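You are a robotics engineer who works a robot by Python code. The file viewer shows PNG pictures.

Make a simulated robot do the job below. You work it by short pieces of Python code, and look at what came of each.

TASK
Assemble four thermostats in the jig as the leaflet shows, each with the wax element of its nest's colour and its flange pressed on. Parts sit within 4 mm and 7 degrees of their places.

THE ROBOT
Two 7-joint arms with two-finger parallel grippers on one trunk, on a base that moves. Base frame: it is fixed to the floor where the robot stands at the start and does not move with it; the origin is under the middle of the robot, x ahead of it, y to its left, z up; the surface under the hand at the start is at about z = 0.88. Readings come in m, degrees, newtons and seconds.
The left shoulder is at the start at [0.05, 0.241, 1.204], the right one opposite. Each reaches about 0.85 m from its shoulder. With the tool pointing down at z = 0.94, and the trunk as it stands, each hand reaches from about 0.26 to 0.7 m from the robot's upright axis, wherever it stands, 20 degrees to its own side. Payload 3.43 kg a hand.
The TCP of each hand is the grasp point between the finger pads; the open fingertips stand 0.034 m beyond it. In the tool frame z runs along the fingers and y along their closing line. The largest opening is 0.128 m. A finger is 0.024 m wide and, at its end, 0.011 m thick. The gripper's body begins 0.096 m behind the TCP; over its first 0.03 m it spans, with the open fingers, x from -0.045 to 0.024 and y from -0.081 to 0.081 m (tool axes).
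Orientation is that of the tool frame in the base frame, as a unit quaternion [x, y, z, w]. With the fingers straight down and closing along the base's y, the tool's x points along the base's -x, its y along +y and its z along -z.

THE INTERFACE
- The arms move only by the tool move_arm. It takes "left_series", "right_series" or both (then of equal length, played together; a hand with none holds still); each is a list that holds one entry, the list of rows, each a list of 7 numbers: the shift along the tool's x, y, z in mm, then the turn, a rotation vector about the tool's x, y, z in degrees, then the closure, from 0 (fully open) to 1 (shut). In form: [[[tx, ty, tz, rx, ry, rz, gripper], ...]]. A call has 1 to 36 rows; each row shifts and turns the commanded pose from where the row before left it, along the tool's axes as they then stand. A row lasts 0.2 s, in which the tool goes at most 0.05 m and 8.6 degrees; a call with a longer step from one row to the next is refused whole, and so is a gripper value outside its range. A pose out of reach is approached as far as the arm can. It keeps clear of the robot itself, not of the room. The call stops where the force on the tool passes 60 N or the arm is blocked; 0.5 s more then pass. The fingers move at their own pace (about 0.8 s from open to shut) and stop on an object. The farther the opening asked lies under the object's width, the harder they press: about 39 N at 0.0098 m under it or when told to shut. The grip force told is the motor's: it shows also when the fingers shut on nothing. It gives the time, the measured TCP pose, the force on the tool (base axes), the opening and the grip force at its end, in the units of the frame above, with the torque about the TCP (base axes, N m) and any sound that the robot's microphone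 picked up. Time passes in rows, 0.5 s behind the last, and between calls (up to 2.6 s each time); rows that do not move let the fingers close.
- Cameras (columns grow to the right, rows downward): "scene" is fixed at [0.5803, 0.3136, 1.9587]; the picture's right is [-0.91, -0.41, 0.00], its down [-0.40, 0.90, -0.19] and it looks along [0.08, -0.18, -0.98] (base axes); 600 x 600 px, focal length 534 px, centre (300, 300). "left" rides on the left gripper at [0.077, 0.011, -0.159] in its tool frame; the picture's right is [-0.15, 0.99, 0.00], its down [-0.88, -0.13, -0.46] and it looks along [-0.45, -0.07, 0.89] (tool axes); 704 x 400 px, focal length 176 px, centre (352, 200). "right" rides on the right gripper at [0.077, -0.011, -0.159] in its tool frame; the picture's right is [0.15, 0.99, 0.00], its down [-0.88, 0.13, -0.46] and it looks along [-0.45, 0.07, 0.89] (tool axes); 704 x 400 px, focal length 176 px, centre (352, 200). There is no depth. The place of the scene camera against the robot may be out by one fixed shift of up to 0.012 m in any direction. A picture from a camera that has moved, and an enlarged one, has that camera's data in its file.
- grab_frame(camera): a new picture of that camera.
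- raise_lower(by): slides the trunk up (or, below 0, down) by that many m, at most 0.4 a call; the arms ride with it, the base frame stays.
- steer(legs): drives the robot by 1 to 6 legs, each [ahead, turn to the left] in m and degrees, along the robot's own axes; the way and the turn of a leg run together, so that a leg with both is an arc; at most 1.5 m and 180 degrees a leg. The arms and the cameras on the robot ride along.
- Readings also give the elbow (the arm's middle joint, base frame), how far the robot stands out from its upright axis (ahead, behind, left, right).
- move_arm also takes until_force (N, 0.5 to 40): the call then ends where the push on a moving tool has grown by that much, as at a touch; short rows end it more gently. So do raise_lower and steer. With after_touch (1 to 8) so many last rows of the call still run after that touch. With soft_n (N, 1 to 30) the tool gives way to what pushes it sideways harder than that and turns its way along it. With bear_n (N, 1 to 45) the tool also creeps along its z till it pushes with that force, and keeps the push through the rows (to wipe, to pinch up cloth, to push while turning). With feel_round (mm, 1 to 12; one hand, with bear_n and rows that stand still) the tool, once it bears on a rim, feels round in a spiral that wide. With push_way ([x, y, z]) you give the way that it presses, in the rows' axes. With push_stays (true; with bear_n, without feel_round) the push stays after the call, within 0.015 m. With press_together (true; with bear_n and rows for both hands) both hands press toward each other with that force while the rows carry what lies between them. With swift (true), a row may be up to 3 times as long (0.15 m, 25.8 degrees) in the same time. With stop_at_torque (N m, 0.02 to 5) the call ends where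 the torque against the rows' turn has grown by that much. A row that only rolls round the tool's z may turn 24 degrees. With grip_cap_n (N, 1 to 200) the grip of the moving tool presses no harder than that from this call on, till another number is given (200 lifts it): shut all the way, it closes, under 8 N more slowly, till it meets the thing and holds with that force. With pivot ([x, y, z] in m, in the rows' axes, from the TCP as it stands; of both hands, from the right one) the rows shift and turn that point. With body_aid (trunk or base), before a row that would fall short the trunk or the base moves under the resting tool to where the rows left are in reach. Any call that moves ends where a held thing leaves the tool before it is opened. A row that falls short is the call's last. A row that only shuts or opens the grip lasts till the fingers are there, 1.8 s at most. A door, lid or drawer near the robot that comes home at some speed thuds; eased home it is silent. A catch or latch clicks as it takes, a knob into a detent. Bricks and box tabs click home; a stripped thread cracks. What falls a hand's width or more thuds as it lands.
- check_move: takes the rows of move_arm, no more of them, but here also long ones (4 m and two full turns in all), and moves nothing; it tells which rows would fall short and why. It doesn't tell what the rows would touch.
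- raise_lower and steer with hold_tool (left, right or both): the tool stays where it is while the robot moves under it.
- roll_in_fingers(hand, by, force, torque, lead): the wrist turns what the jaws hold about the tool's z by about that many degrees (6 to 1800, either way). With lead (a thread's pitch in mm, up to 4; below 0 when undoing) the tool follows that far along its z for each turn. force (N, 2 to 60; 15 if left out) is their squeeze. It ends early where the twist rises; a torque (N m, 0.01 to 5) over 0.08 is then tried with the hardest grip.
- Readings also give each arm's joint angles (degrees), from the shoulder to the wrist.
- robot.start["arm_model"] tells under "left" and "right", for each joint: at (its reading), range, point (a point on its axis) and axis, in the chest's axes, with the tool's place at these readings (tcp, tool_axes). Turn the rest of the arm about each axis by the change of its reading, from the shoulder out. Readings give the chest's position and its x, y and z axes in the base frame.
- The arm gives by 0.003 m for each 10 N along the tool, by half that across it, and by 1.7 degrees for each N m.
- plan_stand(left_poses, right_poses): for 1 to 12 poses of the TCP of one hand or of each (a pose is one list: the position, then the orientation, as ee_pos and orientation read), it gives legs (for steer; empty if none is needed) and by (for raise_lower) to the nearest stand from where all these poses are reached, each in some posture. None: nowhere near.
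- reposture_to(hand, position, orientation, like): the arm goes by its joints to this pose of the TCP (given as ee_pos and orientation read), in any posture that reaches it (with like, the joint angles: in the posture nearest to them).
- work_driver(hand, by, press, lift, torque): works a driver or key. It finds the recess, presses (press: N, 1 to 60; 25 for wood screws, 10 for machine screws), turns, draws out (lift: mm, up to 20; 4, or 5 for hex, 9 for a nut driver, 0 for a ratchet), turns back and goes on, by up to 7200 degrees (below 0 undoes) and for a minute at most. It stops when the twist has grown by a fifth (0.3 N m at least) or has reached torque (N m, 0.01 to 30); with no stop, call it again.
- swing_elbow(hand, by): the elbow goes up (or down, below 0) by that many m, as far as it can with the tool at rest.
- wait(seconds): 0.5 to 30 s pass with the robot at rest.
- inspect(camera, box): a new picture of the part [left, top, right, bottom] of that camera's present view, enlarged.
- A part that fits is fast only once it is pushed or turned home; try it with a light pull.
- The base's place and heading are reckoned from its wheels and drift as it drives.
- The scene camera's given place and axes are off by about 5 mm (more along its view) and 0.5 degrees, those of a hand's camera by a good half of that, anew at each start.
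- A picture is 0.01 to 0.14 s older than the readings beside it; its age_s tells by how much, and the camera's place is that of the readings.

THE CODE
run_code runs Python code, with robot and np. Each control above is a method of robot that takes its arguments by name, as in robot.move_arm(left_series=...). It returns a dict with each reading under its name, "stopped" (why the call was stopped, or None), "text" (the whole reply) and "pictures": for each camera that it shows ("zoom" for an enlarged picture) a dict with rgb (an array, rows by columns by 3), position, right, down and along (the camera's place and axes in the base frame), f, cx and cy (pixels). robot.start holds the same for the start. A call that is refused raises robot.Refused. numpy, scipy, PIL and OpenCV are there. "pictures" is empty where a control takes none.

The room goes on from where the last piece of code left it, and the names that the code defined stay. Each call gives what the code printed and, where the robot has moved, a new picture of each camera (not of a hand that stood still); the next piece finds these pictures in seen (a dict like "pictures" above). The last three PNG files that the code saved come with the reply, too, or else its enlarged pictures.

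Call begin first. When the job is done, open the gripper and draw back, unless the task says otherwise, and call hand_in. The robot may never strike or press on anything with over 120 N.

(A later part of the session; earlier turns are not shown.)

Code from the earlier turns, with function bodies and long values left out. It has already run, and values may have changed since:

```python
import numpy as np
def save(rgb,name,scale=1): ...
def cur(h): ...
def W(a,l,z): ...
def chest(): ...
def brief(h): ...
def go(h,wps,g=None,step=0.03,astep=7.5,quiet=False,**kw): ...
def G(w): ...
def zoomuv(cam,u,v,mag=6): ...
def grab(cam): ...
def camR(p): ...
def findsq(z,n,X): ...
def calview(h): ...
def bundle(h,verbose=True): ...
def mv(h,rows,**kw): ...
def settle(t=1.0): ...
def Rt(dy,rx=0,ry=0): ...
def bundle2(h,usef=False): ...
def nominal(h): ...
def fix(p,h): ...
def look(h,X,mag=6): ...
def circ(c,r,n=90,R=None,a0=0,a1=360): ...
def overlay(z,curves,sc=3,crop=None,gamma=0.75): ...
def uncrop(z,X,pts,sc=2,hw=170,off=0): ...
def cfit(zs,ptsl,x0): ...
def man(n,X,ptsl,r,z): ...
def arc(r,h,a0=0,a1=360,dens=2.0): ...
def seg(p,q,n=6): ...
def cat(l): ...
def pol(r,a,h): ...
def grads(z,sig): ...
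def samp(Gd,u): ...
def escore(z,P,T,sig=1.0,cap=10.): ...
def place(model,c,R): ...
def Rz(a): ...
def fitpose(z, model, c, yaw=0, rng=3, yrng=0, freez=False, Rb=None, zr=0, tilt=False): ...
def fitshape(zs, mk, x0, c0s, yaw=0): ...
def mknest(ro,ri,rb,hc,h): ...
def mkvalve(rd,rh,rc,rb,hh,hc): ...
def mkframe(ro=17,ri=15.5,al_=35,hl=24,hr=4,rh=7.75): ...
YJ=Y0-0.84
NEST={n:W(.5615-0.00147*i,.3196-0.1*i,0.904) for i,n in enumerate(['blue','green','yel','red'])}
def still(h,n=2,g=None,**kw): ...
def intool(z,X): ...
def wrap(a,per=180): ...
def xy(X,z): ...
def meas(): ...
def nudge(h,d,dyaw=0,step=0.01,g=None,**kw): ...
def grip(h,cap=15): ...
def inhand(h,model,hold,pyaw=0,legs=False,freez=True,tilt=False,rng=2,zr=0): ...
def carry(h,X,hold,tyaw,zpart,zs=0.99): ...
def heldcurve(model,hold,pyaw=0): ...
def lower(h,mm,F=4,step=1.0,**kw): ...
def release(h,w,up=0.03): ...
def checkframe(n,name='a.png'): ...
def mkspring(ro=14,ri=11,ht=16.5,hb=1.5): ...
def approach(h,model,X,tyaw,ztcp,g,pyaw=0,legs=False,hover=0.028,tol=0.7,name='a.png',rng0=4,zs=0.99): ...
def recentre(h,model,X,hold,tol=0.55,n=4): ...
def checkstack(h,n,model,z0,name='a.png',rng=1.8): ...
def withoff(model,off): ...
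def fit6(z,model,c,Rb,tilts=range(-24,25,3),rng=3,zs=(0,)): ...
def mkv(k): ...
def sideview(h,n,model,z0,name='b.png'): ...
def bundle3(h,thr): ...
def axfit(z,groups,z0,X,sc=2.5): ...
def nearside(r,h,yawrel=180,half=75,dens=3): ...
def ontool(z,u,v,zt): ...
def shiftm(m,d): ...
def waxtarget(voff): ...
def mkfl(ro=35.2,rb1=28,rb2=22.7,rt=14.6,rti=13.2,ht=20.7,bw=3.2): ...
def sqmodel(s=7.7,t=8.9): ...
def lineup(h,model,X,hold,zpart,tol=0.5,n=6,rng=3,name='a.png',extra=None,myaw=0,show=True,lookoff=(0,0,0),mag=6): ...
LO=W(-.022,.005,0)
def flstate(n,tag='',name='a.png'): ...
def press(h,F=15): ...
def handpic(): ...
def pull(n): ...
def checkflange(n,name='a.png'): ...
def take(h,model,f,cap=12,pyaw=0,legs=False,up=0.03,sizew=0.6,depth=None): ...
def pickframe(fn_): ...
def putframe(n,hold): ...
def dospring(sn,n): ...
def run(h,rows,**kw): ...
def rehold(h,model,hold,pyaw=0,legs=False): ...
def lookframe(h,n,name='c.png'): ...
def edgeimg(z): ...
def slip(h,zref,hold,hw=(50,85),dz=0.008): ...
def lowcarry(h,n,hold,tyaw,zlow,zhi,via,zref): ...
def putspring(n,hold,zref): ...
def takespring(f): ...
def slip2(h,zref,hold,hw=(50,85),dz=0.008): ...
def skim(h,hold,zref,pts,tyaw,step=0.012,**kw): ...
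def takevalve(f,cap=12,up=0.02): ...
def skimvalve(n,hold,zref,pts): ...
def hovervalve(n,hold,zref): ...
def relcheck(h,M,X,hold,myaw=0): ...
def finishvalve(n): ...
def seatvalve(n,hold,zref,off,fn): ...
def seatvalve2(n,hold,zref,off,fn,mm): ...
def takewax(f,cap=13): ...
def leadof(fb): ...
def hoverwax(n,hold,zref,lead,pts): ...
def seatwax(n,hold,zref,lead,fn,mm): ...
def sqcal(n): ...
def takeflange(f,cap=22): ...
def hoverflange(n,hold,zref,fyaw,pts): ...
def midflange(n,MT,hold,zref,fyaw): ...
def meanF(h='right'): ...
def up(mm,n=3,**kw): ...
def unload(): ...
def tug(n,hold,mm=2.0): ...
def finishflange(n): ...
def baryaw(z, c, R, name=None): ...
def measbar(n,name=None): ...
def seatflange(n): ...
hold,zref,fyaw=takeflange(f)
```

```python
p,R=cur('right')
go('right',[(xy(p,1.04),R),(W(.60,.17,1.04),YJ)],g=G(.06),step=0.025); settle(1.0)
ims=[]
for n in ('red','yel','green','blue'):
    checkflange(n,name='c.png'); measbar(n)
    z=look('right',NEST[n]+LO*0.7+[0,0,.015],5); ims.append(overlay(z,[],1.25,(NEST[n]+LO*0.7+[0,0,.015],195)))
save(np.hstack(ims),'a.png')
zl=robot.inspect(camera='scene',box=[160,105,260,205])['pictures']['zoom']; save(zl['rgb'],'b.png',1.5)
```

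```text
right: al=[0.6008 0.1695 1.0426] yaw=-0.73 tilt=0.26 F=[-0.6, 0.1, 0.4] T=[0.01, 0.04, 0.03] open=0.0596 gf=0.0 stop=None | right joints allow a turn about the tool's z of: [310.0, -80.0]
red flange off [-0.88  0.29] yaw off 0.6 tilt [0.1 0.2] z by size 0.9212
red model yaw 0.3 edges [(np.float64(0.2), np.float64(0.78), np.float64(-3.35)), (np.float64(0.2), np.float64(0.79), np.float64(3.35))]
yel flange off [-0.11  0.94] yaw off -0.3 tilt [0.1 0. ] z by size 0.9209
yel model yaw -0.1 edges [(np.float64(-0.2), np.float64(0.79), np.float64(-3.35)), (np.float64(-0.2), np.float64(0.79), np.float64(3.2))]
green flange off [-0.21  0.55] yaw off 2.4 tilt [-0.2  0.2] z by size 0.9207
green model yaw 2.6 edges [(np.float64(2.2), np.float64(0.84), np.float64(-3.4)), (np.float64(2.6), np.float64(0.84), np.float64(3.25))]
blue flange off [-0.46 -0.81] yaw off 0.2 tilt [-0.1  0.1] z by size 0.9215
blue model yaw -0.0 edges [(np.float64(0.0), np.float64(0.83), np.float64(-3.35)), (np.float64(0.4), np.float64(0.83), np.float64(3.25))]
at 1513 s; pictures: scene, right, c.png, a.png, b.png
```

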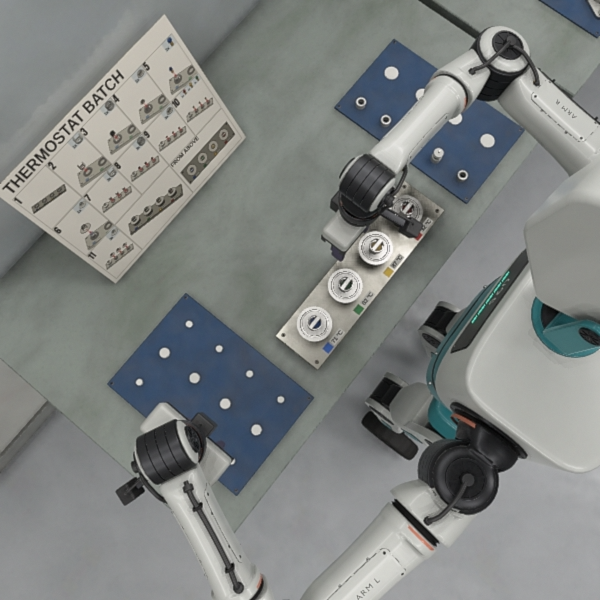

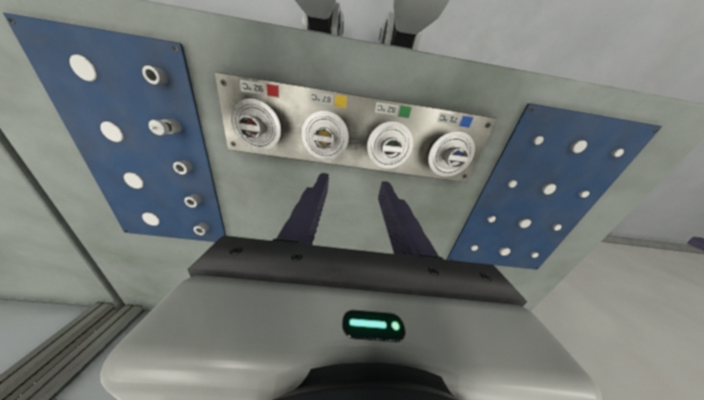

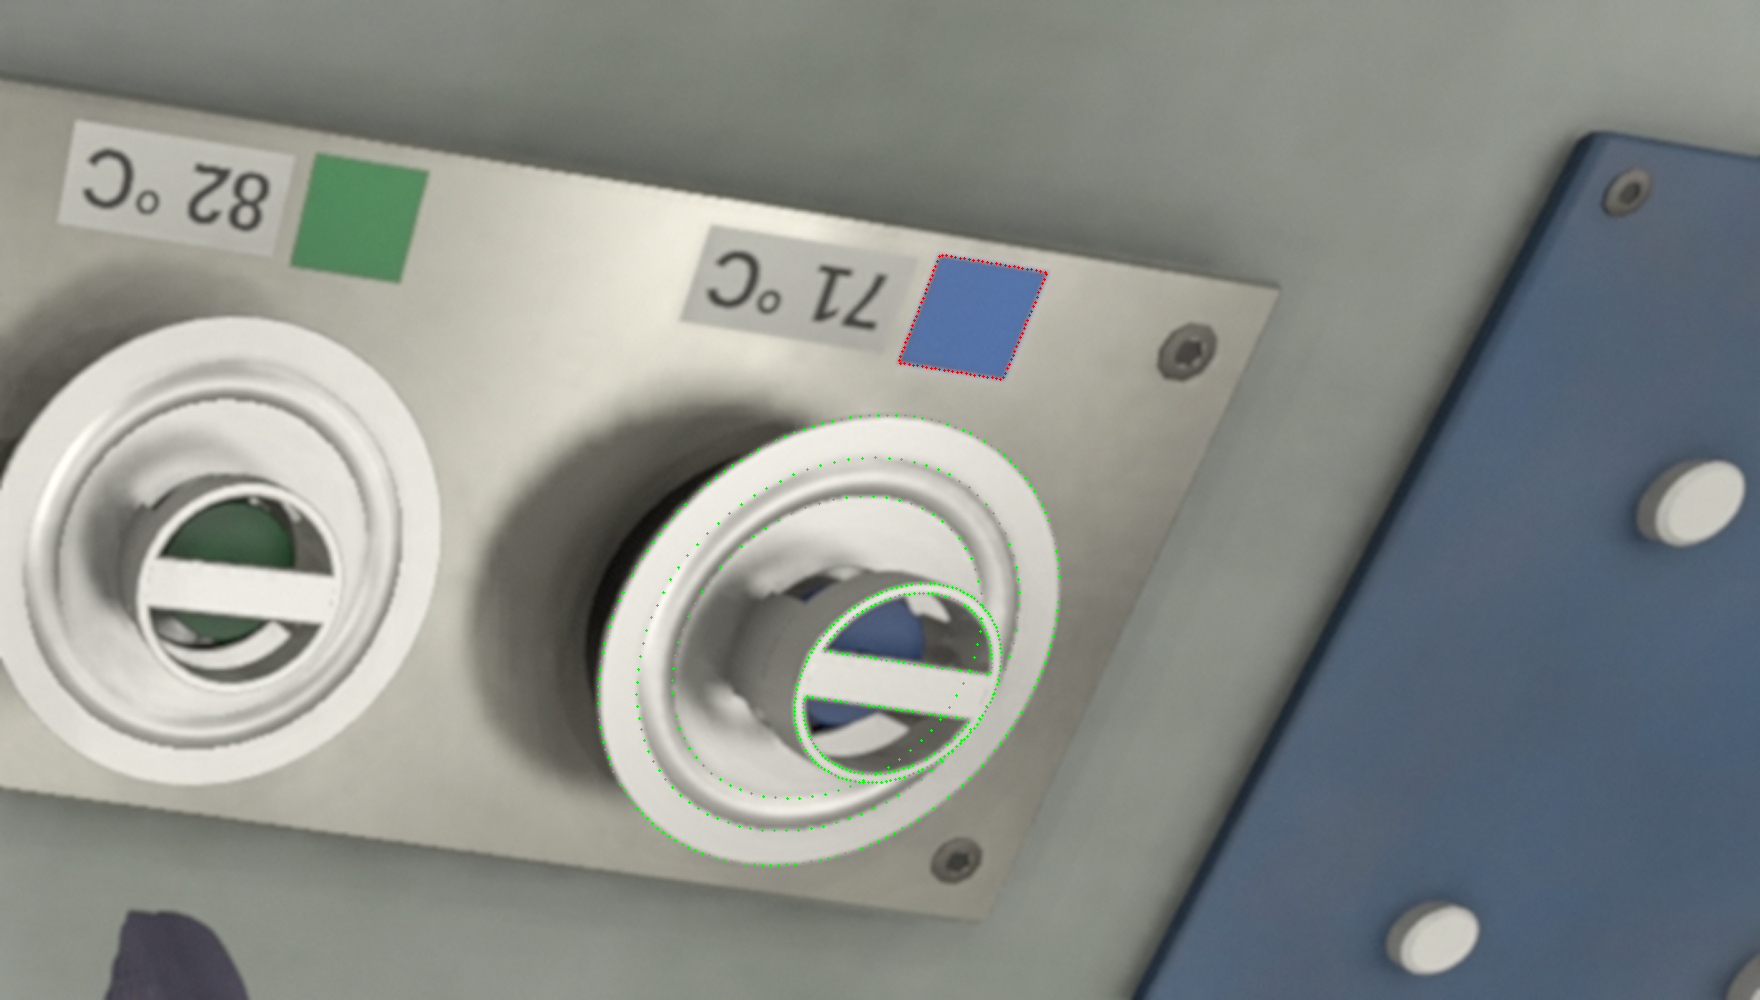

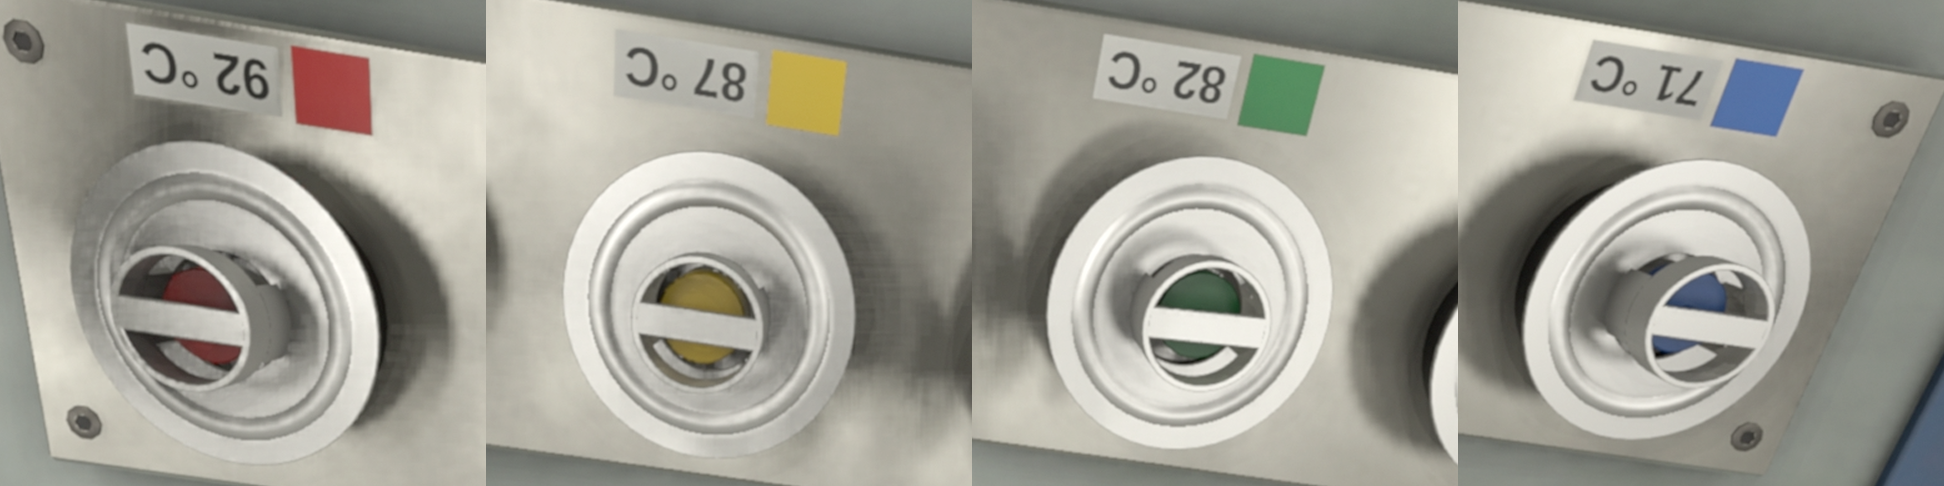

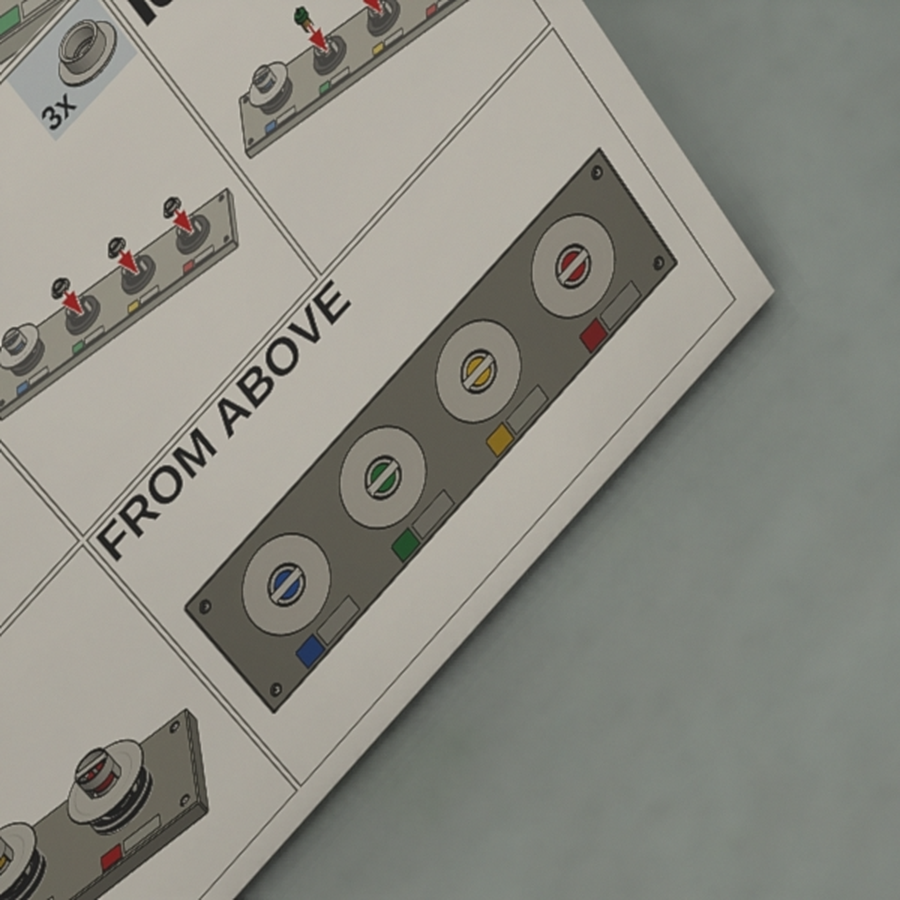

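```python
p,R=cur('right')
go('right',[(xy(p,1.10),R),(W(.58,-.28,1.10),YJ)],g=0.0,step=0.025)
p,R=cur('left')
go('left',[(xy(p,1.10),R)],g=0.0,step=0.02); still('left',4); settle(1.5)
print(brief('left')); print(brief('right'))
zl=robot.inspect(camera='scene',box=[250,130,500,380])['pictures']['zoom']; save(zl['rgb'],'a.png',1.8)
```

```text
right: al=[ 0.5797 -0.2802  1.097 ] yaw=-0.73 tilt=0.11 F=[-0.6, 0.0, 0.0] T=[-0.01, -0.02, 0.0] open=0.1277 gf=0.0 stop=None | right joints allow a turn about the tool's z of: [320.0, -20.0]
left: al=[0.5786 0.5992 1.1004] yaw=-90.63 tilt=0.34 F=[-0.3, 0.7, 0.8] T=[-0.01, 0.03, 0.02] open=0.1275 gf=0.1 stop=None | left joints allow a turn about the tool's z of: [100.0, -230.0]
left: al=[0.5788 0.5994 1.1005] yaw=-90.63 tilt=0.34 F=[0.0, 0.1, -0.6] T=[0.0, 0.01, -0.03] open=0.1275 gf=0.0 stop=None
right: al=[ 0.5803 -0.2791  1.0966] yaw=-0.73 tilt=0.16 F=[-0.5, -0.3, -0.7] T=[-0.03, 0.0, -0.01] open=0.1277 gf=0.2 stop=None
at 1521 s; pictures: scene, right, left, a.png
```

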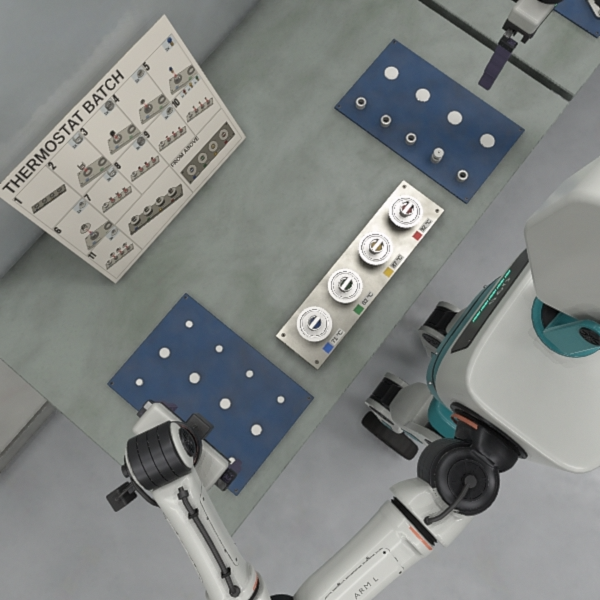

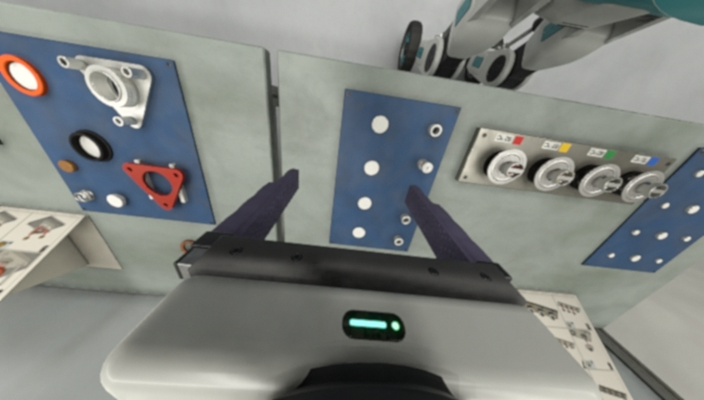

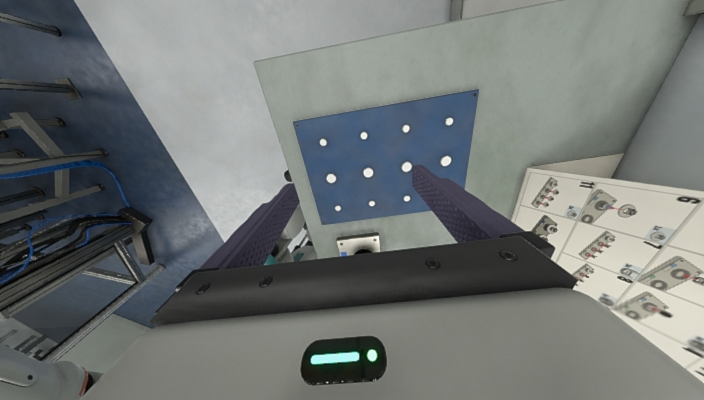

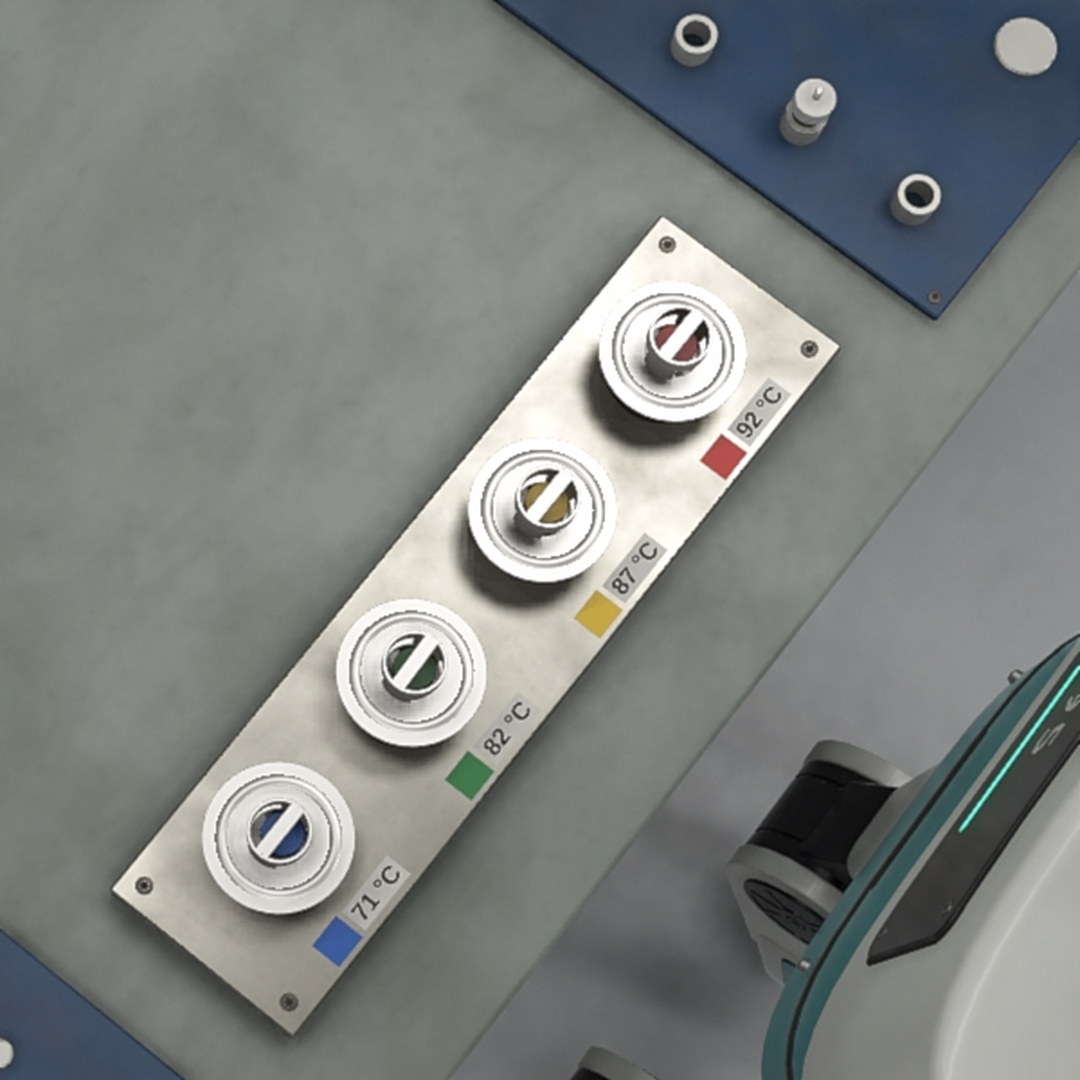

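Request:
hand_in()

```text
Handed in.
```

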